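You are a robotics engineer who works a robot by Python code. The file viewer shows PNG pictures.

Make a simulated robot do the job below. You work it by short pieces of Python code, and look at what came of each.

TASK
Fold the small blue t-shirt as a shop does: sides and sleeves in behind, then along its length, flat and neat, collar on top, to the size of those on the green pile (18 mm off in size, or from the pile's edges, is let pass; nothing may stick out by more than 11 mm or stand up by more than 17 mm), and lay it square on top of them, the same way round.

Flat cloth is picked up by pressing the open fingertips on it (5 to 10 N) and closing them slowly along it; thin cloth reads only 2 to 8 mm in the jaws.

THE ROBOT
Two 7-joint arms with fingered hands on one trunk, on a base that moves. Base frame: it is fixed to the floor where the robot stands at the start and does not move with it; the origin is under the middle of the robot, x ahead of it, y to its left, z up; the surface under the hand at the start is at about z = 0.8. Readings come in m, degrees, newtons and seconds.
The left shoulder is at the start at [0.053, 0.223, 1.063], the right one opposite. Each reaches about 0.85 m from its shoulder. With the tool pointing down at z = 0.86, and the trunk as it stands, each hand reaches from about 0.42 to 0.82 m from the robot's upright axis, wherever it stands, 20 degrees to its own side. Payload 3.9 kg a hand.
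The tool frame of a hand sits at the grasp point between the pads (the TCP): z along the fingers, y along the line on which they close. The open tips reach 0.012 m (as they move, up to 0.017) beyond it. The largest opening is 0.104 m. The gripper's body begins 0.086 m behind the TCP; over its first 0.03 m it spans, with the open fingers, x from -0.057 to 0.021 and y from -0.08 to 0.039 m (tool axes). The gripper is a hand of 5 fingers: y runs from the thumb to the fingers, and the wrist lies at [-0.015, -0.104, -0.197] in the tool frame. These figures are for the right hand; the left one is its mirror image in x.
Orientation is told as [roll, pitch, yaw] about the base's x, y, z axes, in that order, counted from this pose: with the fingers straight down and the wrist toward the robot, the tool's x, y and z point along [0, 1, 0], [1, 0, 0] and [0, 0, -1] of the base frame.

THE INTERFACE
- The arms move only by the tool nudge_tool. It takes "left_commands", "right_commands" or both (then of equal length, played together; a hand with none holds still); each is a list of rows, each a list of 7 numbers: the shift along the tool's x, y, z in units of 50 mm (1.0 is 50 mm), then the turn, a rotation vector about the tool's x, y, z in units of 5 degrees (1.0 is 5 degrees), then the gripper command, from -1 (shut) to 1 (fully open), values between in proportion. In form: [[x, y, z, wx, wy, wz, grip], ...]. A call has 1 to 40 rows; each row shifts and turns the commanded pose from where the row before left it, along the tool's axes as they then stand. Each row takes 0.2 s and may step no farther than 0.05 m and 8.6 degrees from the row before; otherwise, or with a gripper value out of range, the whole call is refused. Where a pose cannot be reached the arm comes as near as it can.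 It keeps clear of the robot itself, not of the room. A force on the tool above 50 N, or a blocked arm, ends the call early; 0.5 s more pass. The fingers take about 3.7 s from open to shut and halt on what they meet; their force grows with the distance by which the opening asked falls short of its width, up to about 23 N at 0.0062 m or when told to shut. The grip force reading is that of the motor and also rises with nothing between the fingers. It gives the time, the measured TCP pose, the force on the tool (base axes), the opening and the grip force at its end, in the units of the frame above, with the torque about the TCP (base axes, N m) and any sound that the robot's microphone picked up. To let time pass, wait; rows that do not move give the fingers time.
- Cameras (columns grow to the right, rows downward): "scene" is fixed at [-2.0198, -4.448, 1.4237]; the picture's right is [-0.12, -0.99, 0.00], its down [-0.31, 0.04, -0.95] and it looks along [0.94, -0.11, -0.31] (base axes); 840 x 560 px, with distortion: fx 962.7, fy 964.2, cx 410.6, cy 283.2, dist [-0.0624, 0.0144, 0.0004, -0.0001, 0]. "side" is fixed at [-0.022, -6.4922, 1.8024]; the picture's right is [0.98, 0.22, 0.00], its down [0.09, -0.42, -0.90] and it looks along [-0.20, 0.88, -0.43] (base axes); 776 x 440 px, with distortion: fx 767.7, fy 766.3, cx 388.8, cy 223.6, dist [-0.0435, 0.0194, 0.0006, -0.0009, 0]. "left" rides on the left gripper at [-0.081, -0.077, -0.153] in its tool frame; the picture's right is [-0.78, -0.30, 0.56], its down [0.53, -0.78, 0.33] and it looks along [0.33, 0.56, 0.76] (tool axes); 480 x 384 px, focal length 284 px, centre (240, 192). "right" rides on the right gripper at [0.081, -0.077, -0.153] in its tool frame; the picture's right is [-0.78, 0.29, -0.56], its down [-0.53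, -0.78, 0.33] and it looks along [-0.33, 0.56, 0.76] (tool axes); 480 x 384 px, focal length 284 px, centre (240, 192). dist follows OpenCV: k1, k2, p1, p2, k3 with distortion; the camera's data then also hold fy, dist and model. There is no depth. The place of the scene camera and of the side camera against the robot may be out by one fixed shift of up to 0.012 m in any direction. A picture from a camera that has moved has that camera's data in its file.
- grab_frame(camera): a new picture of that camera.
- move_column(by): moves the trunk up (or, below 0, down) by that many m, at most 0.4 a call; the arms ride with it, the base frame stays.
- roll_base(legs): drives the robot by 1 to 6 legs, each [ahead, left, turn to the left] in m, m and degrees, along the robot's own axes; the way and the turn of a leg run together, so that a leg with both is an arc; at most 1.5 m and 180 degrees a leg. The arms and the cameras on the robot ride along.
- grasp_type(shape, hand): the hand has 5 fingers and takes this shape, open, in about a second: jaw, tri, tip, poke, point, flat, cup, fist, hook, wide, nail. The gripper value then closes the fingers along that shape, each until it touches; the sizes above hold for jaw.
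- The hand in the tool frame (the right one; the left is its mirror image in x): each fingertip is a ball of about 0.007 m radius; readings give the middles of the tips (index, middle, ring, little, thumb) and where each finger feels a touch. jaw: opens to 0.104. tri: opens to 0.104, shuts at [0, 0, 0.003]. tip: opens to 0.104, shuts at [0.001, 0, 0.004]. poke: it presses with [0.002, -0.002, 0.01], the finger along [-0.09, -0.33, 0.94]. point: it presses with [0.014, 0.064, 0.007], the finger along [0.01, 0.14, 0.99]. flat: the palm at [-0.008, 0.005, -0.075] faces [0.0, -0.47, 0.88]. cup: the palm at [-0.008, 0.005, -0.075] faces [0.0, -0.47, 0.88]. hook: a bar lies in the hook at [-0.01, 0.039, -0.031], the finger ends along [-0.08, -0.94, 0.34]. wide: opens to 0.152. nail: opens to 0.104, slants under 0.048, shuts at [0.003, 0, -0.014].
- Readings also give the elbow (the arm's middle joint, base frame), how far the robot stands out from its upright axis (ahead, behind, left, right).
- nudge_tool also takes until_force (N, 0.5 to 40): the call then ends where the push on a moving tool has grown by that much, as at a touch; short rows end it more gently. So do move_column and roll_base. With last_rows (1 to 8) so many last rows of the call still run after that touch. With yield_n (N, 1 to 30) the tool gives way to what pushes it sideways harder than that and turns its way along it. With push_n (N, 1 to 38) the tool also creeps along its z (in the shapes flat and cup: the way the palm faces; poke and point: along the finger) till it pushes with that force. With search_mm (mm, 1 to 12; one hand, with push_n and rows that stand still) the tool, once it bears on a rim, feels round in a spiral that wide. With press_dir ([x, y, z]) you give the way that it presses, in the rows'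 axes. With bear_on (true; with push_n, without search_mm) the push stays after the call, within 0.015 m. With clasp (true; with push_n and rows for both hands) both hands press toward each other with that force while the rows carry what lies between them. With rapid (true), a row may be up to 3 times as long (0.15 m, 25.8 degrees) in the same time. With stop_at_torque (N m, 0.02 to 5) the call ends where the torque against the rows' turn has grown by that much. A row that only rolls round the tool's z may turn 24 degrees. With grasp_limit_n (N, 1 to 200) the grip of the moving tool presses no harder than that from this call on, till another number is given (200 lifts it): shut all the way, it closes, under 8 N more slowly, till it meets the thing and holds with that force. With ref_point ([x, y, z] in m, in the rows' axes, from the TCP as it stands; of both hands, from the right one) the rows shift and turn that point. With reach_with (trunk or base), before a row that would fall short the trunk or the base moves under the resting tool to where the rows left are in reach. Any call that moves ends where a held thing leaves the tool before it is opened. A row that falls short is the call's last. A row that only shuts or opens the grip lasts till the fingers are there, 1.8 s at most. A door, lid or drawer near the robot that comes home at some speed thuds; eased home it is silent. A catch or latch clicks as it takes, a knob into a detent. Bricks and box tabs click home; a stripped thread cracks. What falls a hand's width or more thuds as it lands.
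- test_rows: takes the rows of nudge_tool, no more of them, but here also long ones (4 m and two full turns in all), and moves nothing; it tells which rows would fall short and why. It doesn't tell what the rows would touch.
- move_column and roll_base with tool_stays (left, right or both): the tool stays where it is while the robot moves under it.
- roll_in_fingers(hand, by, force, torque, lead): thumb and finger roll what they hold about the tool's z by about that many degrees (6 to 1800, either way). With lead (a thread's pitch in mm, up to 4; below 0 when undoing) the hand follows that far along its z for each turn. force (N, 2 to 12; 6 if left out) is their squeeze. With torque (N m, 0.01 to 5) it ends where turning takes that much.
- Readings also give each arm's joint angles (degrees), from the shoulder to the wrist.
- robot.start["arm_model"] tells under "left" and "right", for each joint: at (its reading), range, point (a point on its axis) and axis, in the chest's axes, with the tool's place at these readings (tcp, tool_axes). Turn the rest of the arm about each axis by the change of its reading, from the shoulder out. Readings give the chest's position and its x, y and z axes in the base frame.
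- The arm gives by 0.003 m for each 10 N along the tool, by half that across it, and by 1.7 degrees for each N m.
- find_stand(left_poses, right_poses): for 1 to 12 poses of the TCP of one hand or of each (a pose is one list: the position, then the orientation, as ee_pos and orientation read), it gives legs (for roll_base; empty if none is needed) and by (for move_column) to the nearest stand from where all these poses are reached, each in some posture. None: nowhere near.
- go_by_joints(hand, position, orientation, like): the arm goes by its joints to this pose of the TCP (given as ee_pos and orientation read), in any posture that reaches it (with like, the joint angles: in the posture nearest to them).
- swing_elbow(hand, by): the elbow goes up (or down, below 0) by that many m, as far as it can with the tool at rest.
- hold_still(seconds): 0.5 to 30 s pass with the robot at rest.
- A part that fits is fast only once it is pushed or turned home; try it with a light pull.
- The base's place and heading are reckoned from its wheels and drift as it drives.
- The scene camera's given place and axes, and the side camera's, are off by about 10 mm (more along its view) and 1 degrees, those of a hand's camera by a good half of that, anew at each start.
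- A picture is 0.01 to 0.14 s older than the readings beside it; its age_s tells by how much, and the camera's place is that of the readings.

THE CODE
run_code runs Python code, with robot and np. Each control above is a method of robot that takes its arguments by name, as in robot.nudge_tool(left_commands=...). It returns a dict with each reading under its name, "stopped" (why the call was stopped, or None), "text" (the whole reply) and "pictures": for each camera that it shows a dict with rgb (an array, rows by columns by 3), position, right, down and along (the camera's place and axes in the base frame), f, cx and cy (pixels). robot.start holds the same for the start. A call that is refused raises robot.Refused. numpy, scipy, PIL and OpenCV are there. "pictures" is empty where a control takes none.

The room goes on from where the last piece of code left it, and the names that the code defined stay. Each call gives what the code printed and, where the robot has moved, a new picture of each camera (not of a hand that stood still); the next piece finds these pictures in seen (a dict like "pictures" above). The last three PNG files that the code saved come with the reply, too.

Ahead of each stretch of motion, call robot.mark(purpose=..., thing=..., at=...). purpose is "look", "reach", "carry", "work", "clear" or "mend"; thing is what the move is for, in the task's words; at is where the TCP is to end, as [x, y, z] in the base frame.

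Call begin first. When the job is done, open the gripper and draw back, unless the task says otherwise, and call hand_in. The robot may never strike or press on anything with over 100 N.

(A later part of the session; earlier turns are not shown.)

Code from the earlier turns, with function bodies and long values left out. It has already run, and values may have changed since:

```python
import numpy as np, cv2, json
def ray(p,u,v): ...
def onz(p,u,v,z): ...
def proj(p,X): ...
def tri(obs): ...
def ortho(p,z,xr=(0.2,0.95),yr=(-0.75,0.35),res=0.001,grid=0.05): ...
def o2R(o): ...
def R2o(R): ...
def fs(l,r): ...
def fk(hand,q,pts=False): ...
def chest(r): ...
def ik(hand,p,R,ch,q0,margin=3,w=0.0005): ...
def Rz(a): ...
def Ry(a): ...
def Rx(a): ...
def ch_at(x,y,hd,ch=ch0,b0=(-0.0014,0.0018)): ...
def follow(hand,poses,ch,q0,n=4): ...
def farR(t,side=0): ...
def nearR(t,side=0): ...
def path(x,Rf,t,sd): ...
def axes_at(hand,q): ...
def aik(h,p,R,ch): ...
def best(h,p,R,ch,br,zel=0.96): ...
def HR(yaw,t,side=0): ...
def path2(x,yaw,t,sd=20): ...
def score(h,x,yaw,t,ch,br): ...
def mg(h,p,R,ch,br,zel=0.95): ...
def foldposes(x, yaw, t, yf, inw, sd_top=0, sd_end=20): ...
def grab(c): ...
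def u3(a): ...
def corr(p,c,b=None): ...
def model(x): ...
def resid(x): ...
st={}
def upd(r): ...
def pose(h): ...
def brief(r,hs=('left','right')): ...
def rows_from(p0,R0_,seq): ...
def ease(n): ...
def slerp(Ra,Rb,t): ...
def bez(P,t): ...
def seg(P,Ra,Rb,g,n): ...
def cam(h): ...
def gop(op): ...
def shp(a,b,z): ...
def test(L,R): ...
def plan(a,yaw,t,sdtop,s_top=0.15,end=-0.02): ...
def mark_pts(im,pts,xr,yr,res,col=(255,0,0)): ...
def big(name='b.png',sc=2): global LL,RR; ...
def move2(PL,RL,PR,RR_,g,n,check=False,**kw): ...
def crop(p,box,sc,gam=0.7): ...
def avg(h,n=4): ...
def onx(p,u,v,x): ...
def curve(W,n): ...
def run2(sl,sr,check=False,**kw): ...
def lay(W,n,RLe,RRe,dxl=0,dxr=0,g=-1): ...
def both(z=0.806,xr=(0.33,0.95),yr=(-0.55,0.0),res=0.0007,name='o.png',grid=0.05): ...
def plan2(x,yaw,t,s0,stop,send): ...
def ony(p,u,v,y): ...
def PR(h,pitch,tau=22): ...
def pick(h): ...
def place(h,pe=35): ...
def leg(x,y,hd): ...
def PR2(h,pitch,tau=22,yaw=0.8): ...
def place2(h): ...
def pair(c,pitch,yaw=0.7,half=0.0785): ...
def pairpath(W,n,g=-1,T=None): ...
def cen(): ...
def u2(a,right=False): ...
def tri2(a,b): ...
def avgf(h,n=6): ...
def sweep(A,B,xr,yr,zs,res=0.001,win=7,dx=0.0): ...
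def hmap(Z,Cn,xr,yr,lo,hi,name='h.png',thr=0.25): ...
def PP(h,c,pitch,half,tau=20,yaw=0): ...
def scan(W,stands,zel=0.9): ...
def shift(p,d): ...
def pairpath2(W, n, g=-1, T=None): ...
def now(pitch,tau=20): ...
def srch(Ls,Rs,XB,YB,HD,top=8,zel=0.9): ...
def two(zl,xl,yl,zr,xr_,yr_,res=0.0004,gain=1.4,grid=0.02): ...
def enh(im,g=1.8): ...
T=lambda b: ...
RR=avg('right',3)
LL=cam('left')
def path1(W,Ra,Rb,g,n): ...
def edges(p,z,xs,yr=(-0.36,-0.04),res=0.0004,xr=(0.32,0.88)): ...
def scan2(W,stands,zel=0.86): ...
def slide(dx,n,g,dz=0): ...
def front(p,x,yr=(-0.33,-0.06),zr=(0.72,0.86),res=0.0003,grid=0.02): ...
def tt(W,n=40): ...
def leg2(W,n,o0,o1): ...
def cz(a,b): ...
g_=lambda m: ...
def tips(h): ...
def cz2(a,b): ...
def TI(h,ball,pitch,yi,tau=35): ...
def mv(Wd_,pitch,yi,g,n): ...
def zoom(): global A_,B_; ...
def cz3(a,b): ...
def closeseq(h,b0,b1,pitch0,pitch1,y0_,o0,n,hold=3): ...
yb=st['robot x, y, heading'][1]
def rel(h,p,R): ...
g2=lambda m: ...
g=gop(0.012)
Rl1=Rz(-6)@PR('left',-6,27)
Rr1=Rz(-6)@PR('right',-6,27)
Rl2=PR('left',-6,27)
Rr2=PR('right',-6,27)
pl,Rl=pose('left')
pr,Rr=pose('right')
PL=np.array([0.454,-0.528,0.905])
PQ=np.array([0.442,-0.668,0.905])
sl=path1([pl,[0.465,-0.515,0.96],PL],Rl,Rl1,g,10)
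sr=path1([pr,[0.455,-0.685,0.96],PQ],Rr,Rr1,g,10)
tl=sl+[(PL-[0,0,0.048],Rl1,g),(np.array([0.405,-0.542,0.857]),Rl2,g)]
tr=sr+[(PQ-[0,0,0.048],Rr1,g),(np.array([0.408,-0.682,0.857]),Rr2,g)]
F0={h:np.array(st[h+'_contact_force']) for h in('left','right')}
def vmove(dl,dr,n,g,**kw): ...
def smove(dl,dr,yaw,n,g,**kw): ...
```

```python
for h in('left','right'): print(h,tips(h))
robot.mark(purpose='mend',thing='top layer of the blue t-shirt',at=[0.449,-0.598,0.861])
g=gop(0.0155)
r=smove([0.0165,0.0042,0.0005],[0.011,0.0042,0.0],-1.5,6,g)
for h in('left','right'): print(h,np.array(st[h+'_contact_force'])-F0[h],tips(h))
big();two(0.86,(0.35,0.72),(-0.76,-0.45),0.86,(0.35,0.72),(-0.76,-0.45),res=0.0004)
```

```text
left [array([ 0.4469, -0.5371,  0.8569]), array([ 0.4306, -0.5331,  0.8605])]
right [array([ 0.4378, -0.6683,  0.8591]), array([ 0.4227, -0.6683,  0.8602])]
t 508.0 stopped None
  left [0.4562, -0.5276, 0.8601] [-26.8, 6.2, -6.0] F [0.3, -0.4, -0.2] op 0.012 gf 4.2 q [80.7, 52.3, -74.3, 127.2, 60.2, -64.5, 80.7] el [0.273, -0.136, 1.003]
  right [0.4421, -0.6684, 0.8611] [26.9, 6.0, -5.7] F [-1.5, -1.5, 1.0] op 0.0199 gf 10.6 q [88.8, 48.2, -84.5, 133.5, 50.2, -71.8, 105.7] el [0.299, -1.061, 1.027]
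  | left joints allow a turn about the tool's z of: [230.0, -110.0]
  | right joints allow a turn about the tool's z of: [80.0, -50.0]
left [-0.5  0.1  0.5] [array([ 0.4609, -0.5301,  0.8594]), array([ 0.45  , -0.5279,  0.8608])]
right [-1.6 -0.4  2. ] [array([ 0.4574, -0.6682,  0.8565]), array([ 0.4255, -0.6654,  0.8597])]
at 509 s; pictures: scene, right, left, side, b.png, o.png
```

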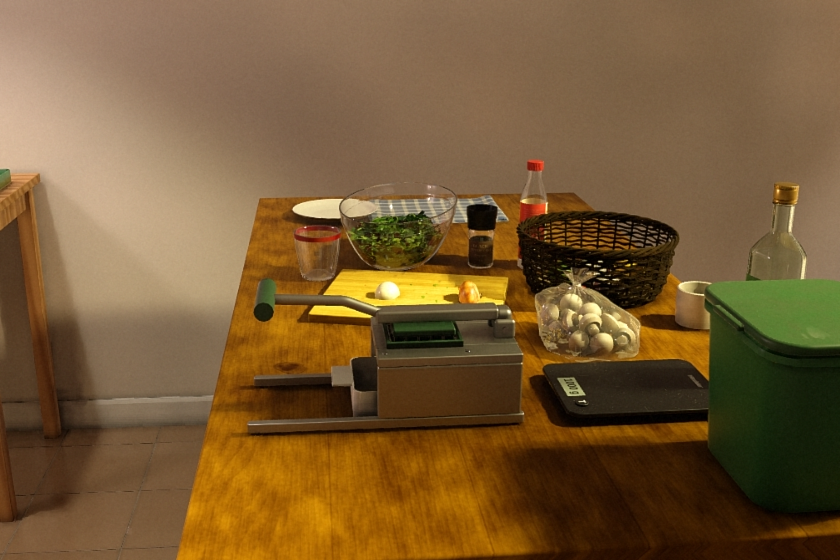

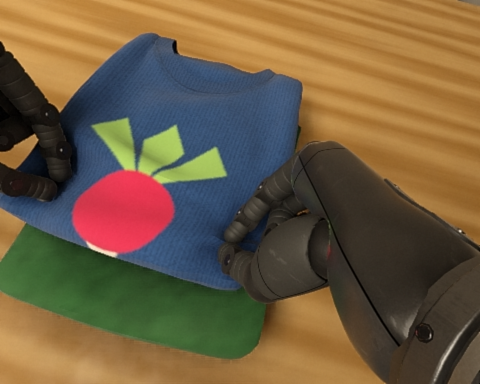

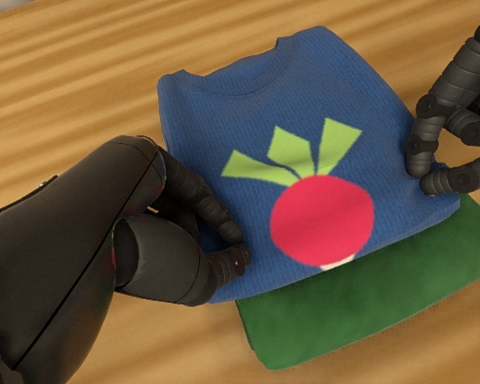

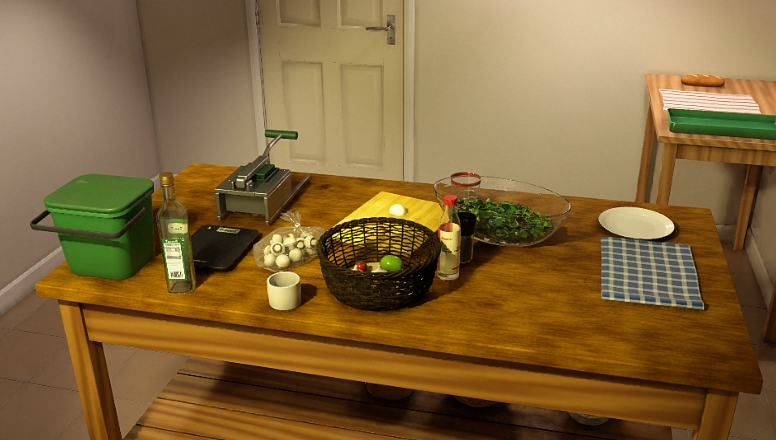

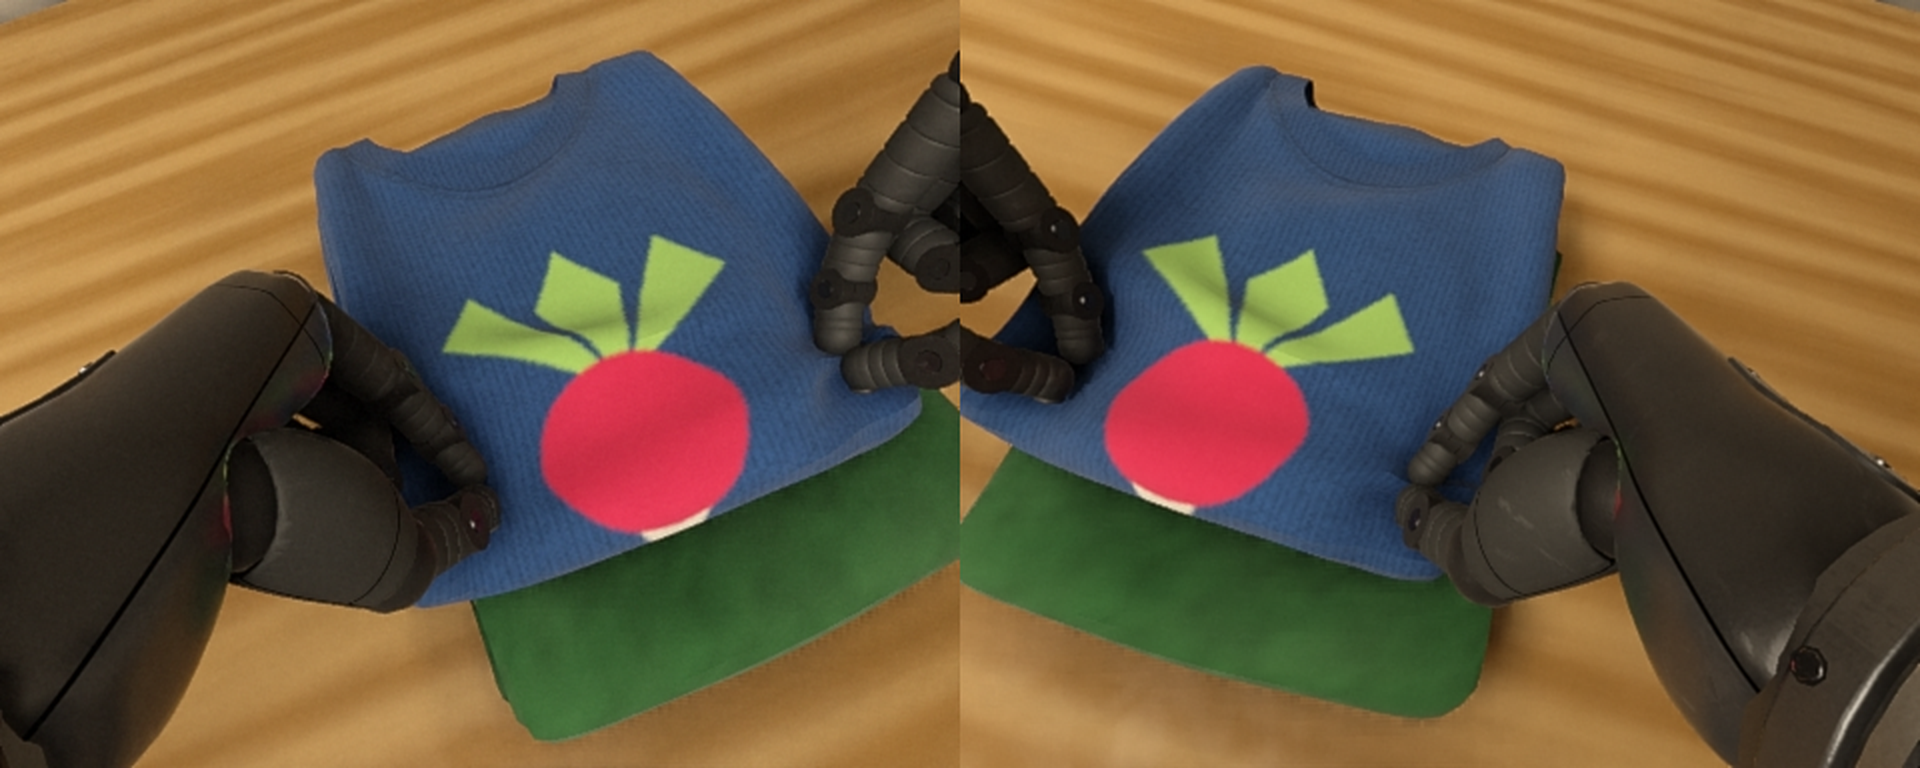

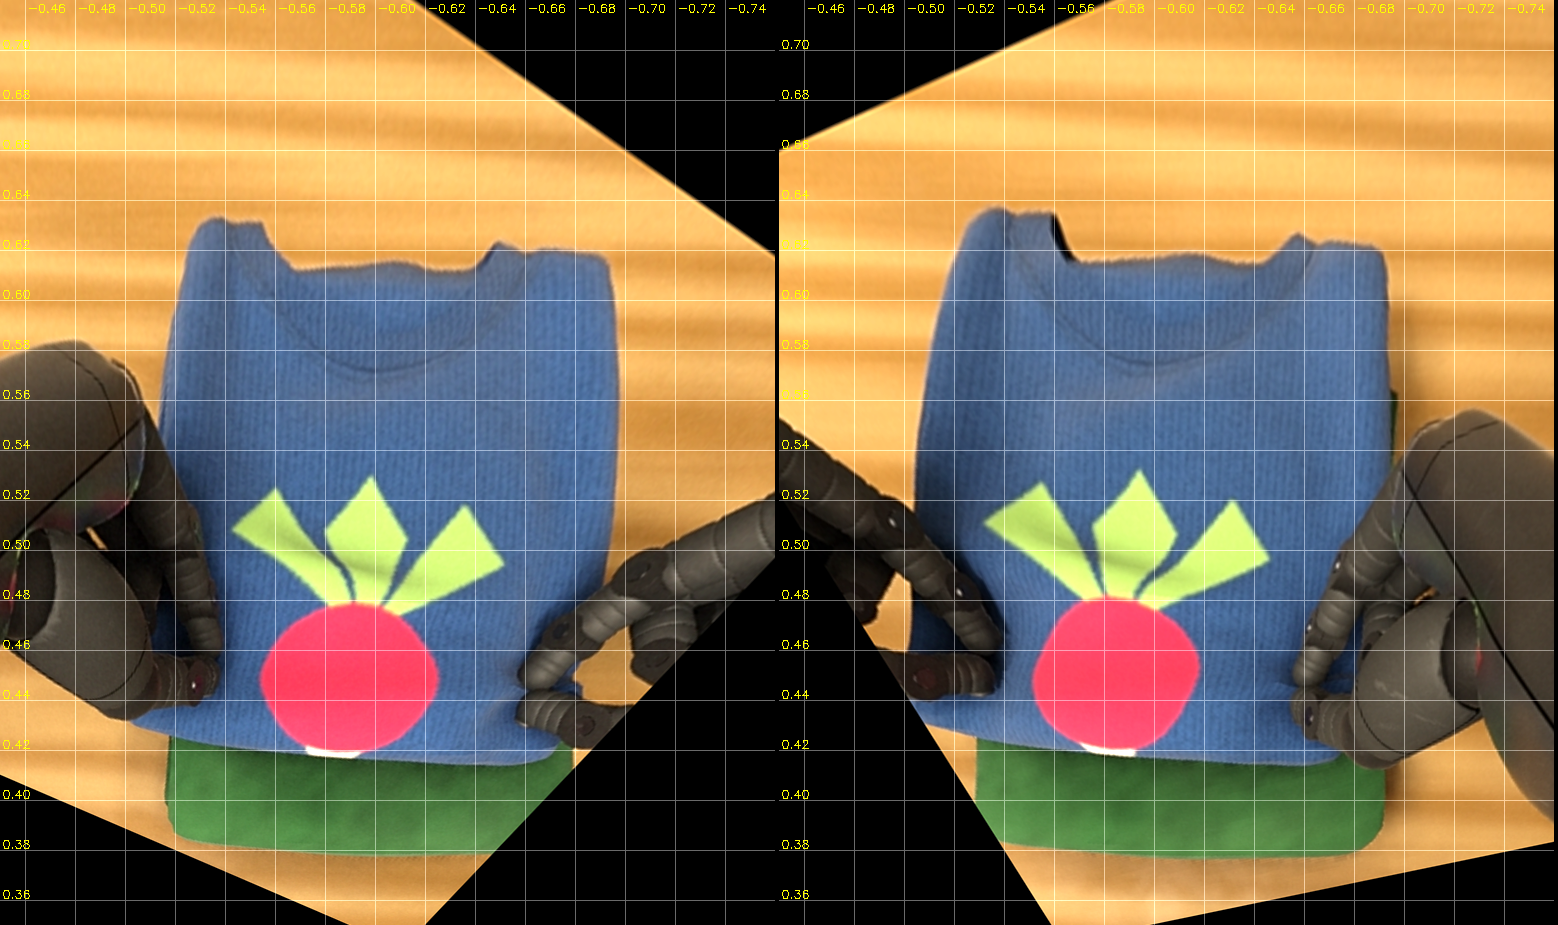

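```python
for p_ in (35,45,60):
    print(p_);scan2([[x_,-0.605,z_,p_,0.09,t_] for x_,z_ in ((0.40,0.865),(0.40,0.91),(0.48,0.865),(0.46,0.91)) for t_ in (25,)],[(xb,yb) for xb in (-0.12,-0.17,-0.22,-0.27)],zel=0.86)
pl,Rl=pose('left');pr,Rr=pose('right')
g=gop(0.035)
def up(h,p,R):
    s=1 if h=='left' else -1
    a=[(p+np.array([0,0,dz]),R,g) for dz in (0.002,0.006,0.012,0.02,0.03)]
    b=path1([a[-1][0],[0.475,-0.605+0.10*s,0.94],[0.52,-0.605+0.12*s,0.99]],R,PR(h,2,25),gop(0.06),8)
    return a+b
sl=up('left',pl,Rl);sr=up('right',pr,Rr)
robot.mark(purpose='clear',thing='fold of the blue t-shirt',at=[0.52,-0.605,0.99])
r=run2(sl,sr);big()
two(0.86,(0.35,0.72),(-0.76,-0.45),0.86,(0.35,0.72),(-0.76,-0.45),res=0.0004)
A_=avg('left',6);B_=avg('right',6)
Z,Cn=sweep(A_,B_,(0.38,0.68),(-0.73,-0.48),np.arange(0.80,0.91,0.001),dx=0.002,win=5);hmap(Z,Cn,(0.38,0.68),(-0.73,-0.48),0.83,0.90)
```

```text
35
-0.12 -0.6049 [14, 11, 31, 24]
-0.17 -0.6049 [24, 22, 42, 35]
-0.22 -0.6049 [35, 32, 54, 47]
-0.27 -0.6049 [47, 44, 54, 58]
45
-0.12 -0.6049 [15, 11, 31, 23]
-0.17 -0.6049 [25, 21, 42, 34]
-0.22 -0.6049 [35, 32, 54, 46]
-0.27 -0.6049 [46, 43, 54, 59]
60
-0.12 -0.6049 [20, 15, 35, 26]
-0.17 -0.6049 [29, 24, 46, 37]
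-0.22 -0.6049 [39, 34, 52, 48]
-0.27 -0.6049 [50, 46, 41, 53]
t 511.7 stopped None
  left [0.5196, -0.4853, 0.99] [-25.0, -2.2, -0.1] F [0.4, -0.4, -0.9] op 0.0585 gf 0.0 q [94.7, 53.0, -66.1, 119.5, 70.3, -72.9, 74.7] el [0.278, -0.134, 1.057]
  right [0.5205, -0.7249, 0.9897] [25.0, -1.9, 0.0] F [-0.2, -0.6, -1.4] op 0.0576 gf 0.1 q [102.0, 53.9, -74.9, 119.3, 72.1, -68.8, 77.1] el [0.277, -1.083, 1.081]
  | left joints allow a turn about the tool's z of: [210.0, -120.0]
  | right joints allow a turn about the tool's z of: [150.0, -210.0]
at 512 s; pictures: scene, right, left, side, b.png, o.png, h.png
```

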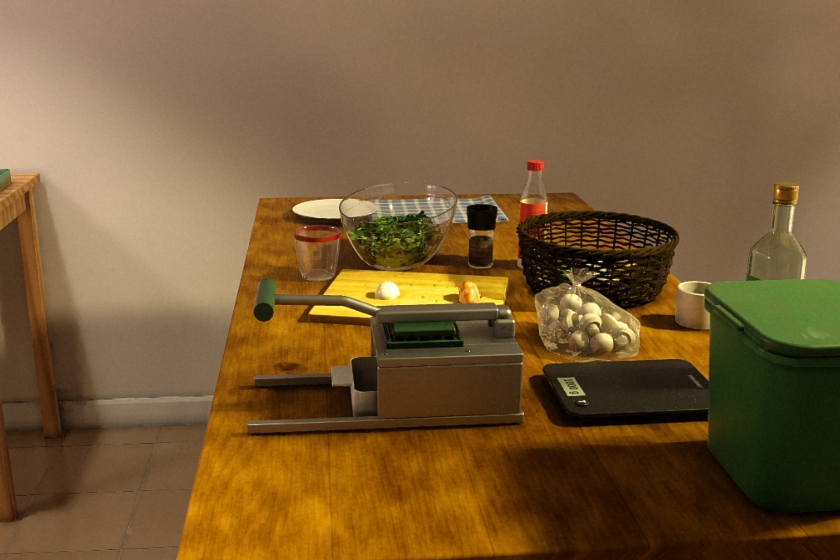

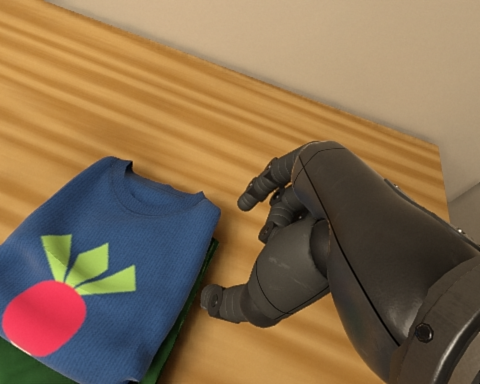

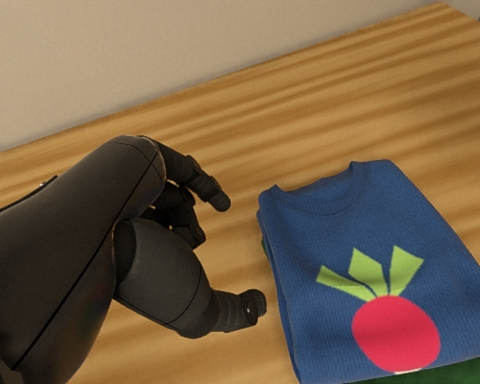

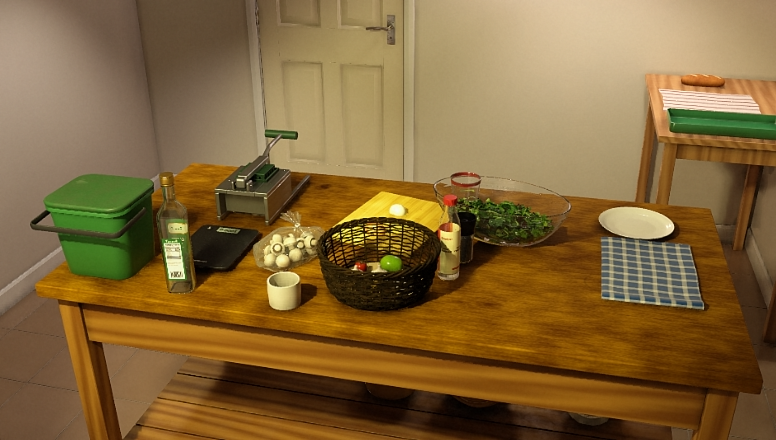

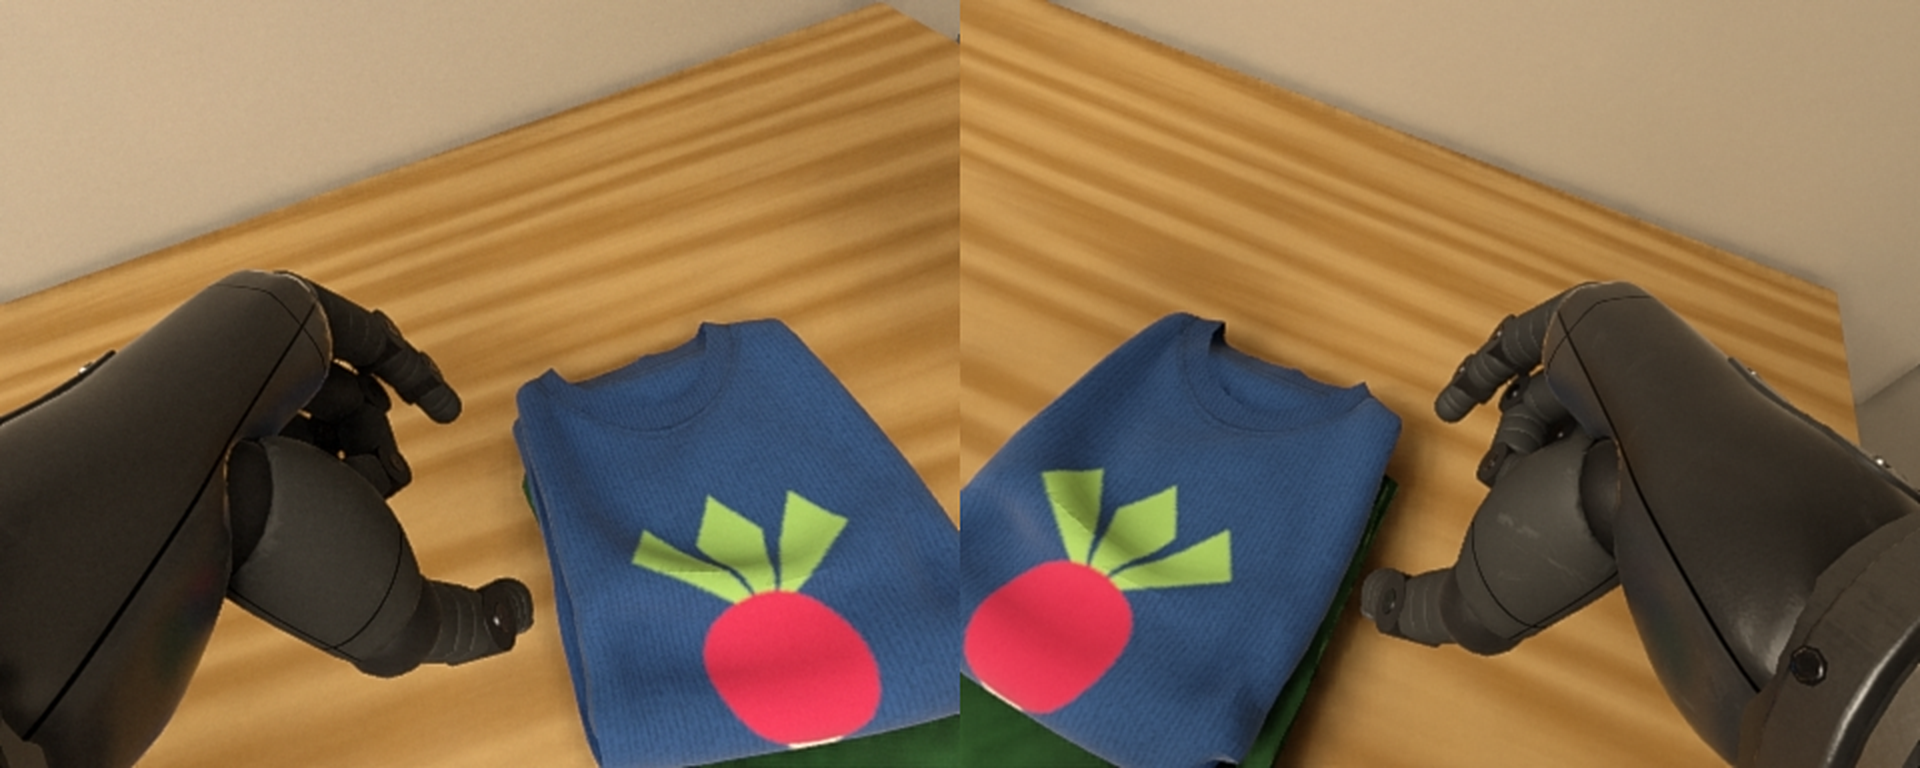

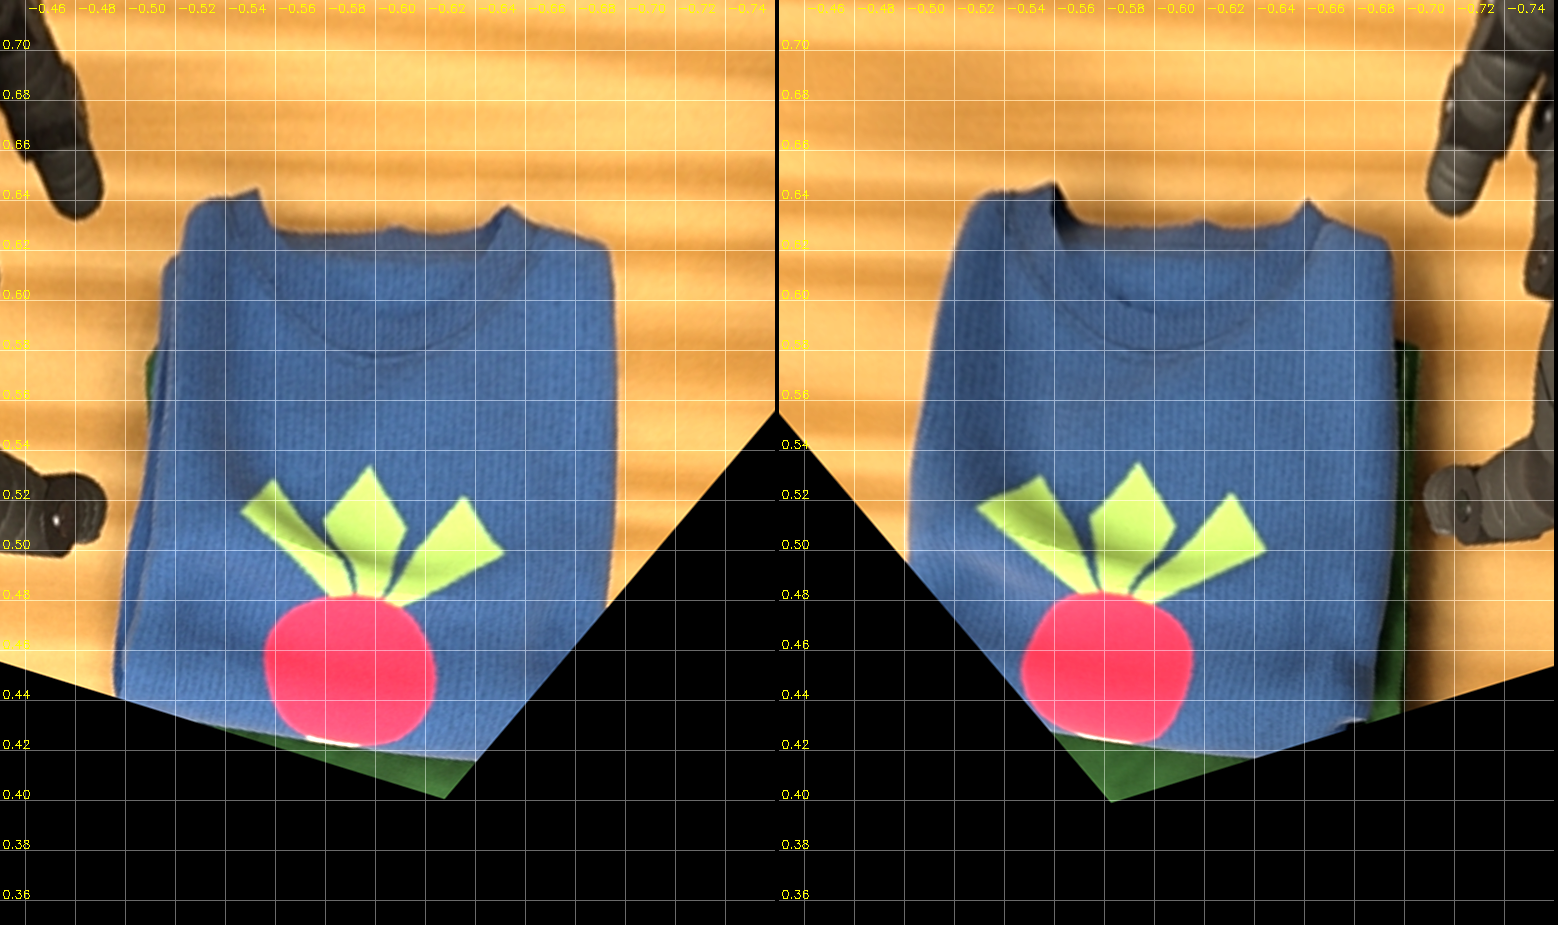

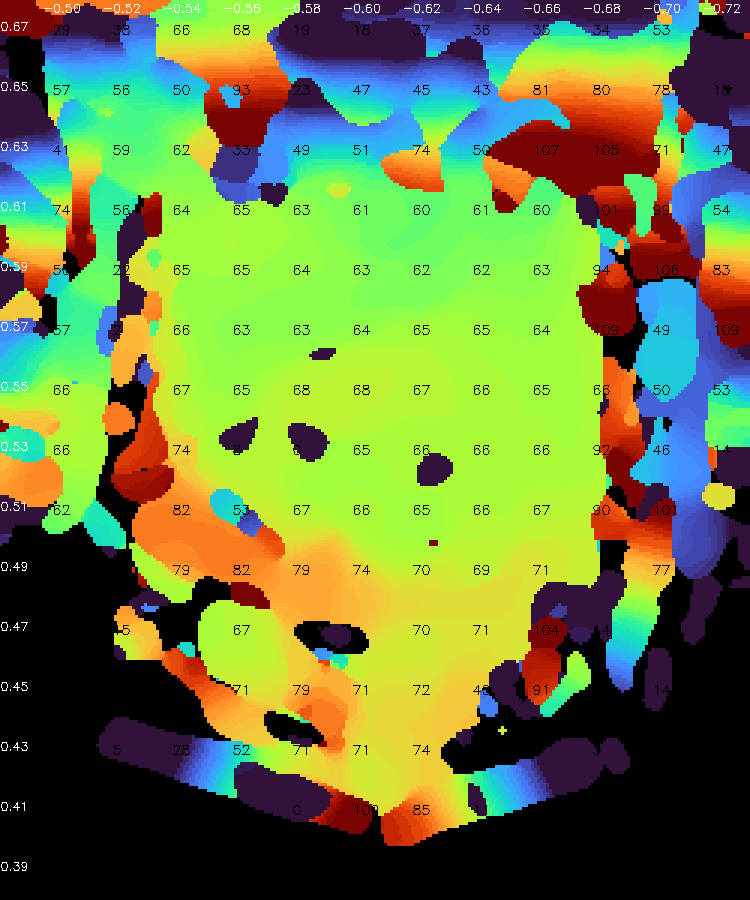

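```python
robot.mark(purpose='reach',thing='fold of the blue t-shirt',at=[0.32,-0.605,0.99])
r=robot.roll_base(legs=[leg(-0.185,-0.595,0.1)]);brief(r);print(st['robot x, y, heading'])
big();A_=avg('left',6);B_=avg('right',6)
two(0.86,(0.35,0.72),(-0.76,-0.45),0.86,(0.35,0.72),(-0.76,-0.45),res=0.0004)
Z,Cn=sweep(A_,B_,(0.36,0.66),(-0.73,-0.48),np.arange(0.80,0.91,0.001),dx=0.002,win=5);hmap(Z,Cn,(0.36,0.66),(-0.73,-0.48),0.83,0.90)
print(LL['position'],RR['position'])
```

```text
t 513.8 stopped None
  left [0.323, -0.4768, 0.9906] [-25.0, -2.4, -0.2] F [0.4, -0.4, -1.1] op 0.0585 gf 0.0 q [94.7, 53.0, -66.1, 119.6, 70.2, -72.9, 74.8] el [0.084, -0.124, 1.057]
  right [0.3236, -0.7162, 0.9905] [25.1, -2.0, -0.1] F [-0.5, -1.0, -1.1] op 0.0576 gf 0.0 q [102.0, 54.0, -74.9, 119.5, 72.0, -68.8, 77.3] el [0.081, -1.075, 1.081]
[-0.1801, -0.5987, 0.1]
[ 0.24111016 -0.49058368  1.15570969] [ 0.24018075 -0.7071304   1.16675284]
at 514 s; pictures: scene, right, left, side, b.png, o.png, h.png
```

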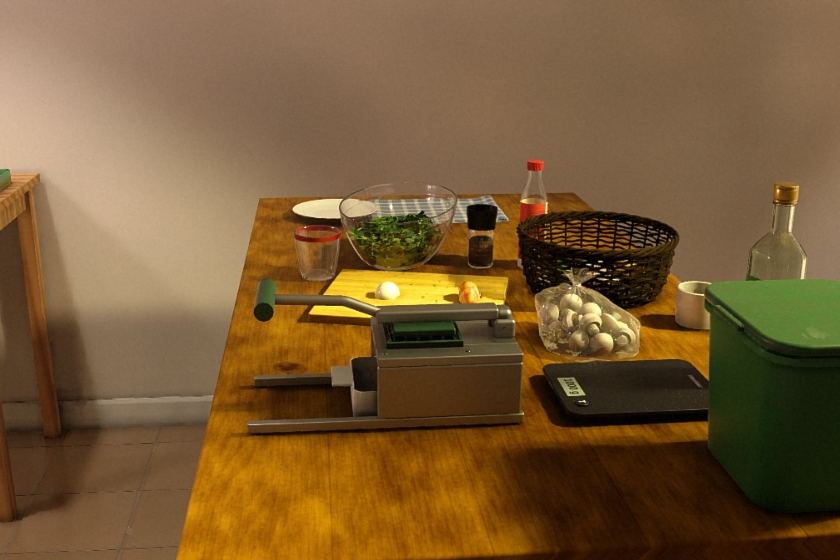

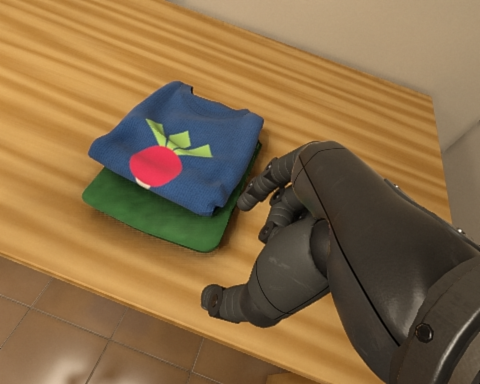

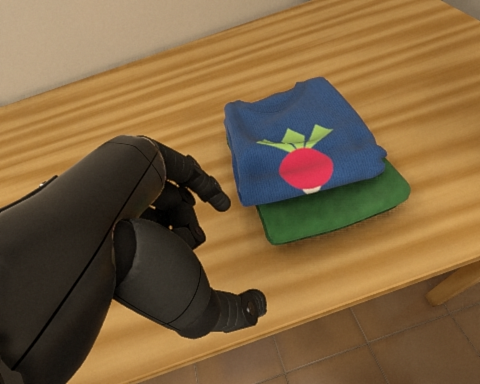

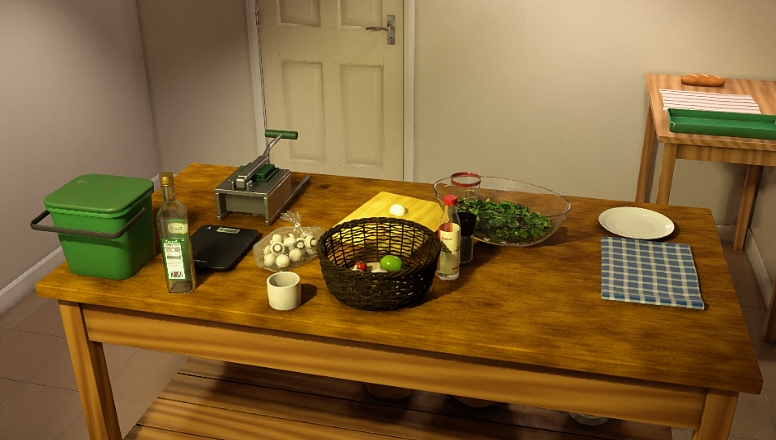

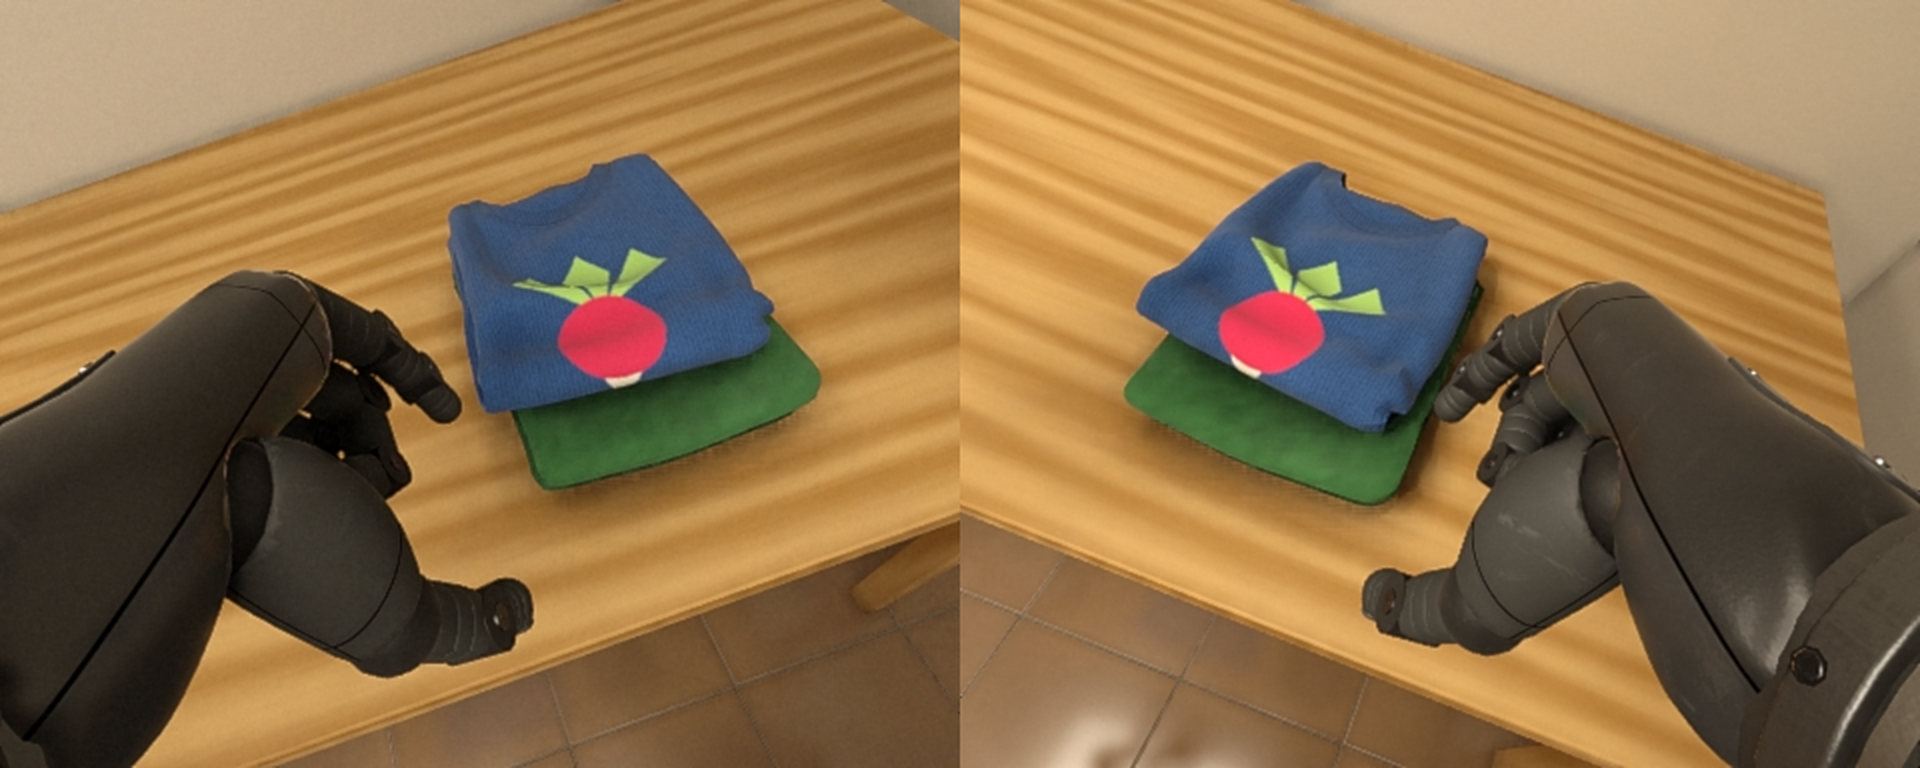

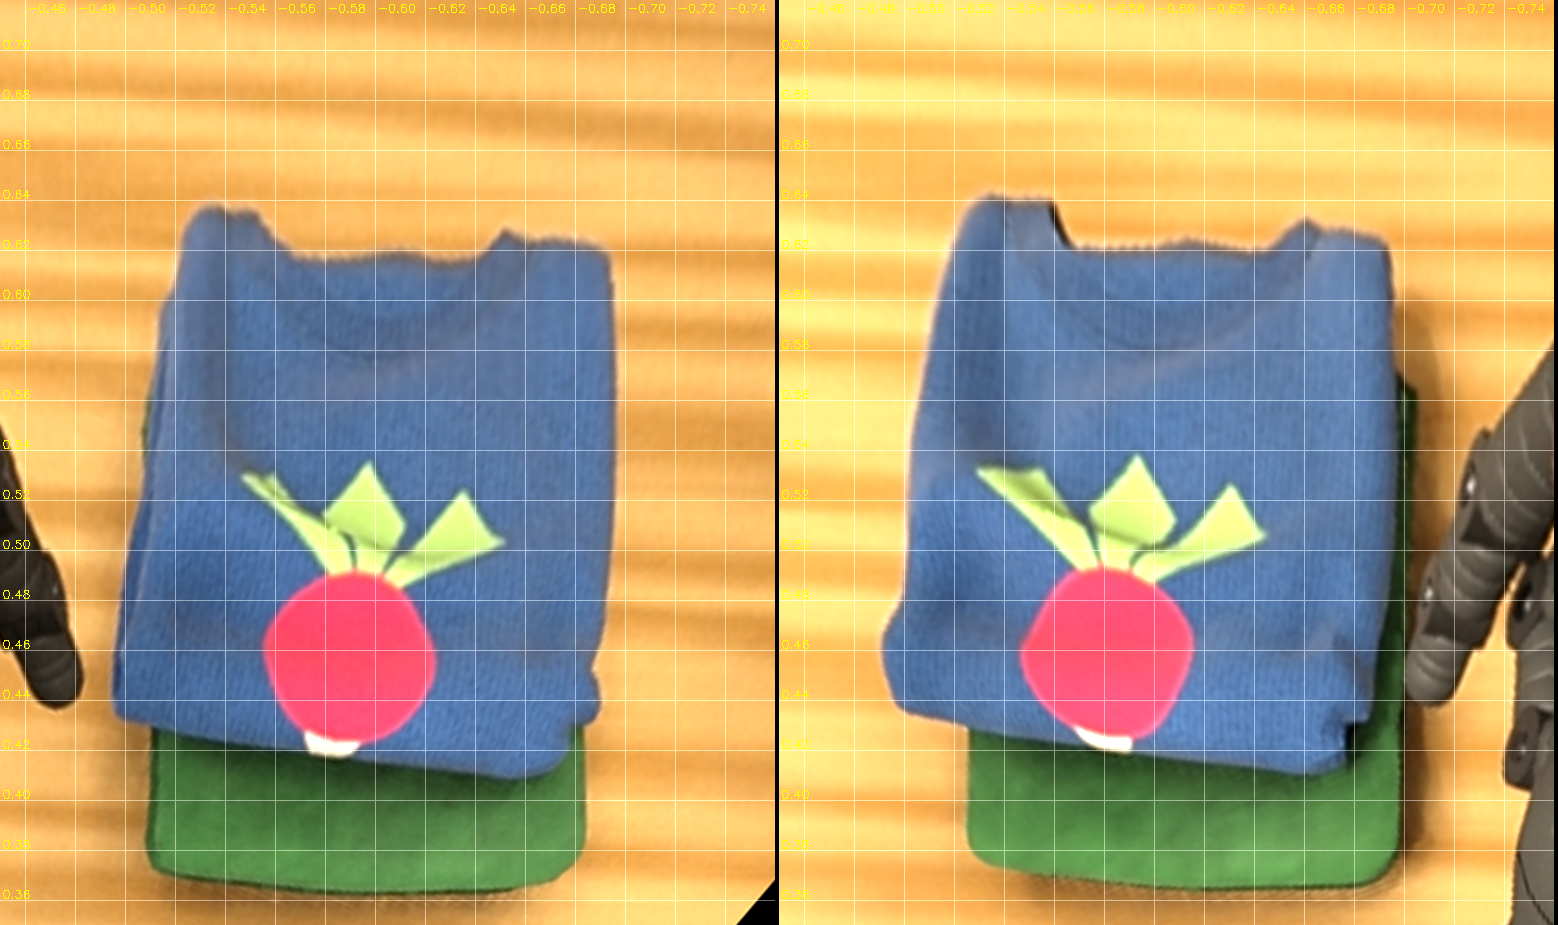

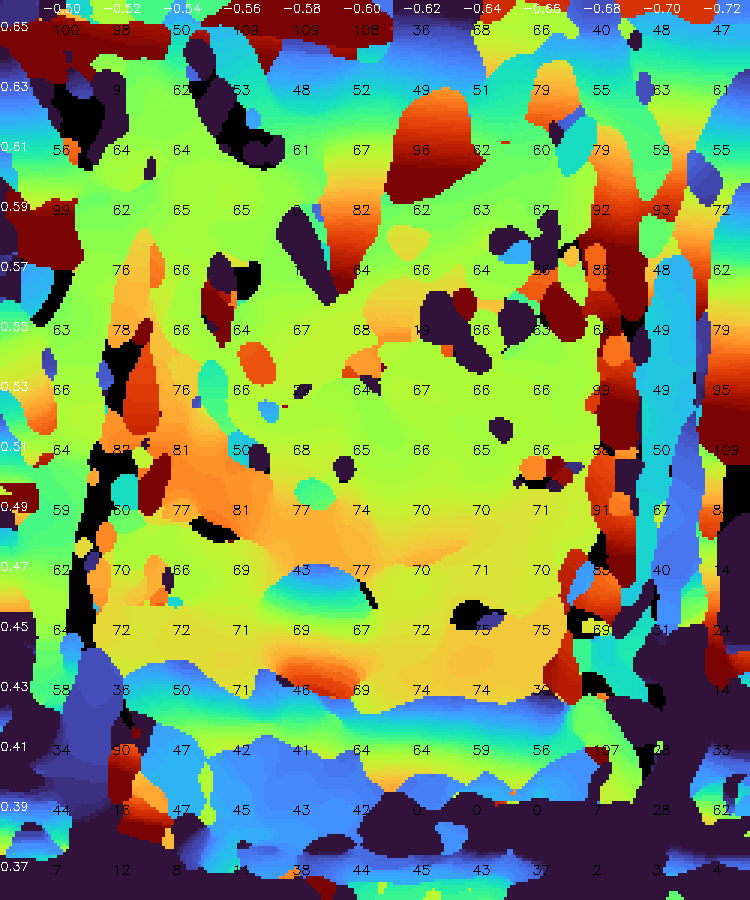

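```python
def TT(h,ball,pitch,op,tau=35,yaw=0):
    R=Rz(yaw)@PR(h,pitch,tau);return np.array(ball,float)-R@np.array([0,-(op/2+0.0075),0.003]),R
print(st['left_fingertips'][4],st['left_opening'])
g=gop(0.07)
pl,Rl=pose('left');pr,Rr=pose('right')
a,Ra=TT('left',[0.450,-0.478,0.834],42,0.07);b,Rb=TT('right',[0.383,-0.640,0.858],42,0.07)
sl=path1([pl,a+[-0.05,0.01,0.07],a+[-0.005,0.002,0.025],a],Rl,Ra,g,16)
sr=path1([pr,b+[-0.03,-0.02,0.05],b+[-0.004,-0.002,0.015],b],Rr,Rb,g,16)
robot.mark(purpose='reach',thing='fold of the blue t-shirt',at=[float(v) for v in a])
r=run2(sl,sr);big()
for h in('left','right'): print(h,tips(h))
```

```text
[-0.0001, -0.038, 0.0039] 0.0585
t 518.1 stopped None
  left [0.4806, -0.4758, 0.8637] [-35.1, -41.8, 0.3] F [0.1, -0.2, -1.6] op 0.0693 gf 0.1 q [53.2, 42.1, -52.7, 95.4, 5.2, -17.1, 78.5] el [0.058, -0.167, 0.891]
  right [0.4142, -0.642, 0.8884] [34.9, -41.8, 0.0] F [-0.8, -0.3, -2.4] op 0.0693 gf 0.0 q [64.4, 43.2, -71.8, 112.0, -12.8, -37.7, 103.8] el [0.085, -1.032, 0.927]
  | left joints allow a turn about the tool's z of: [300.0, -170.0]
  | right joints allow a turn about the tool's z of: [140.0, -310.0]
left [array([ 0.5135, -0.4785,  0.8896]), array([ 0.4498, -0.4775,  0.833 ])]
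right [array([ 0.4475, -0.6393,  0.9142]), array([ 0.3844, -0.6402,  0.8584])]
at 518 s; pictures: scene, right, left, side, b.png
```

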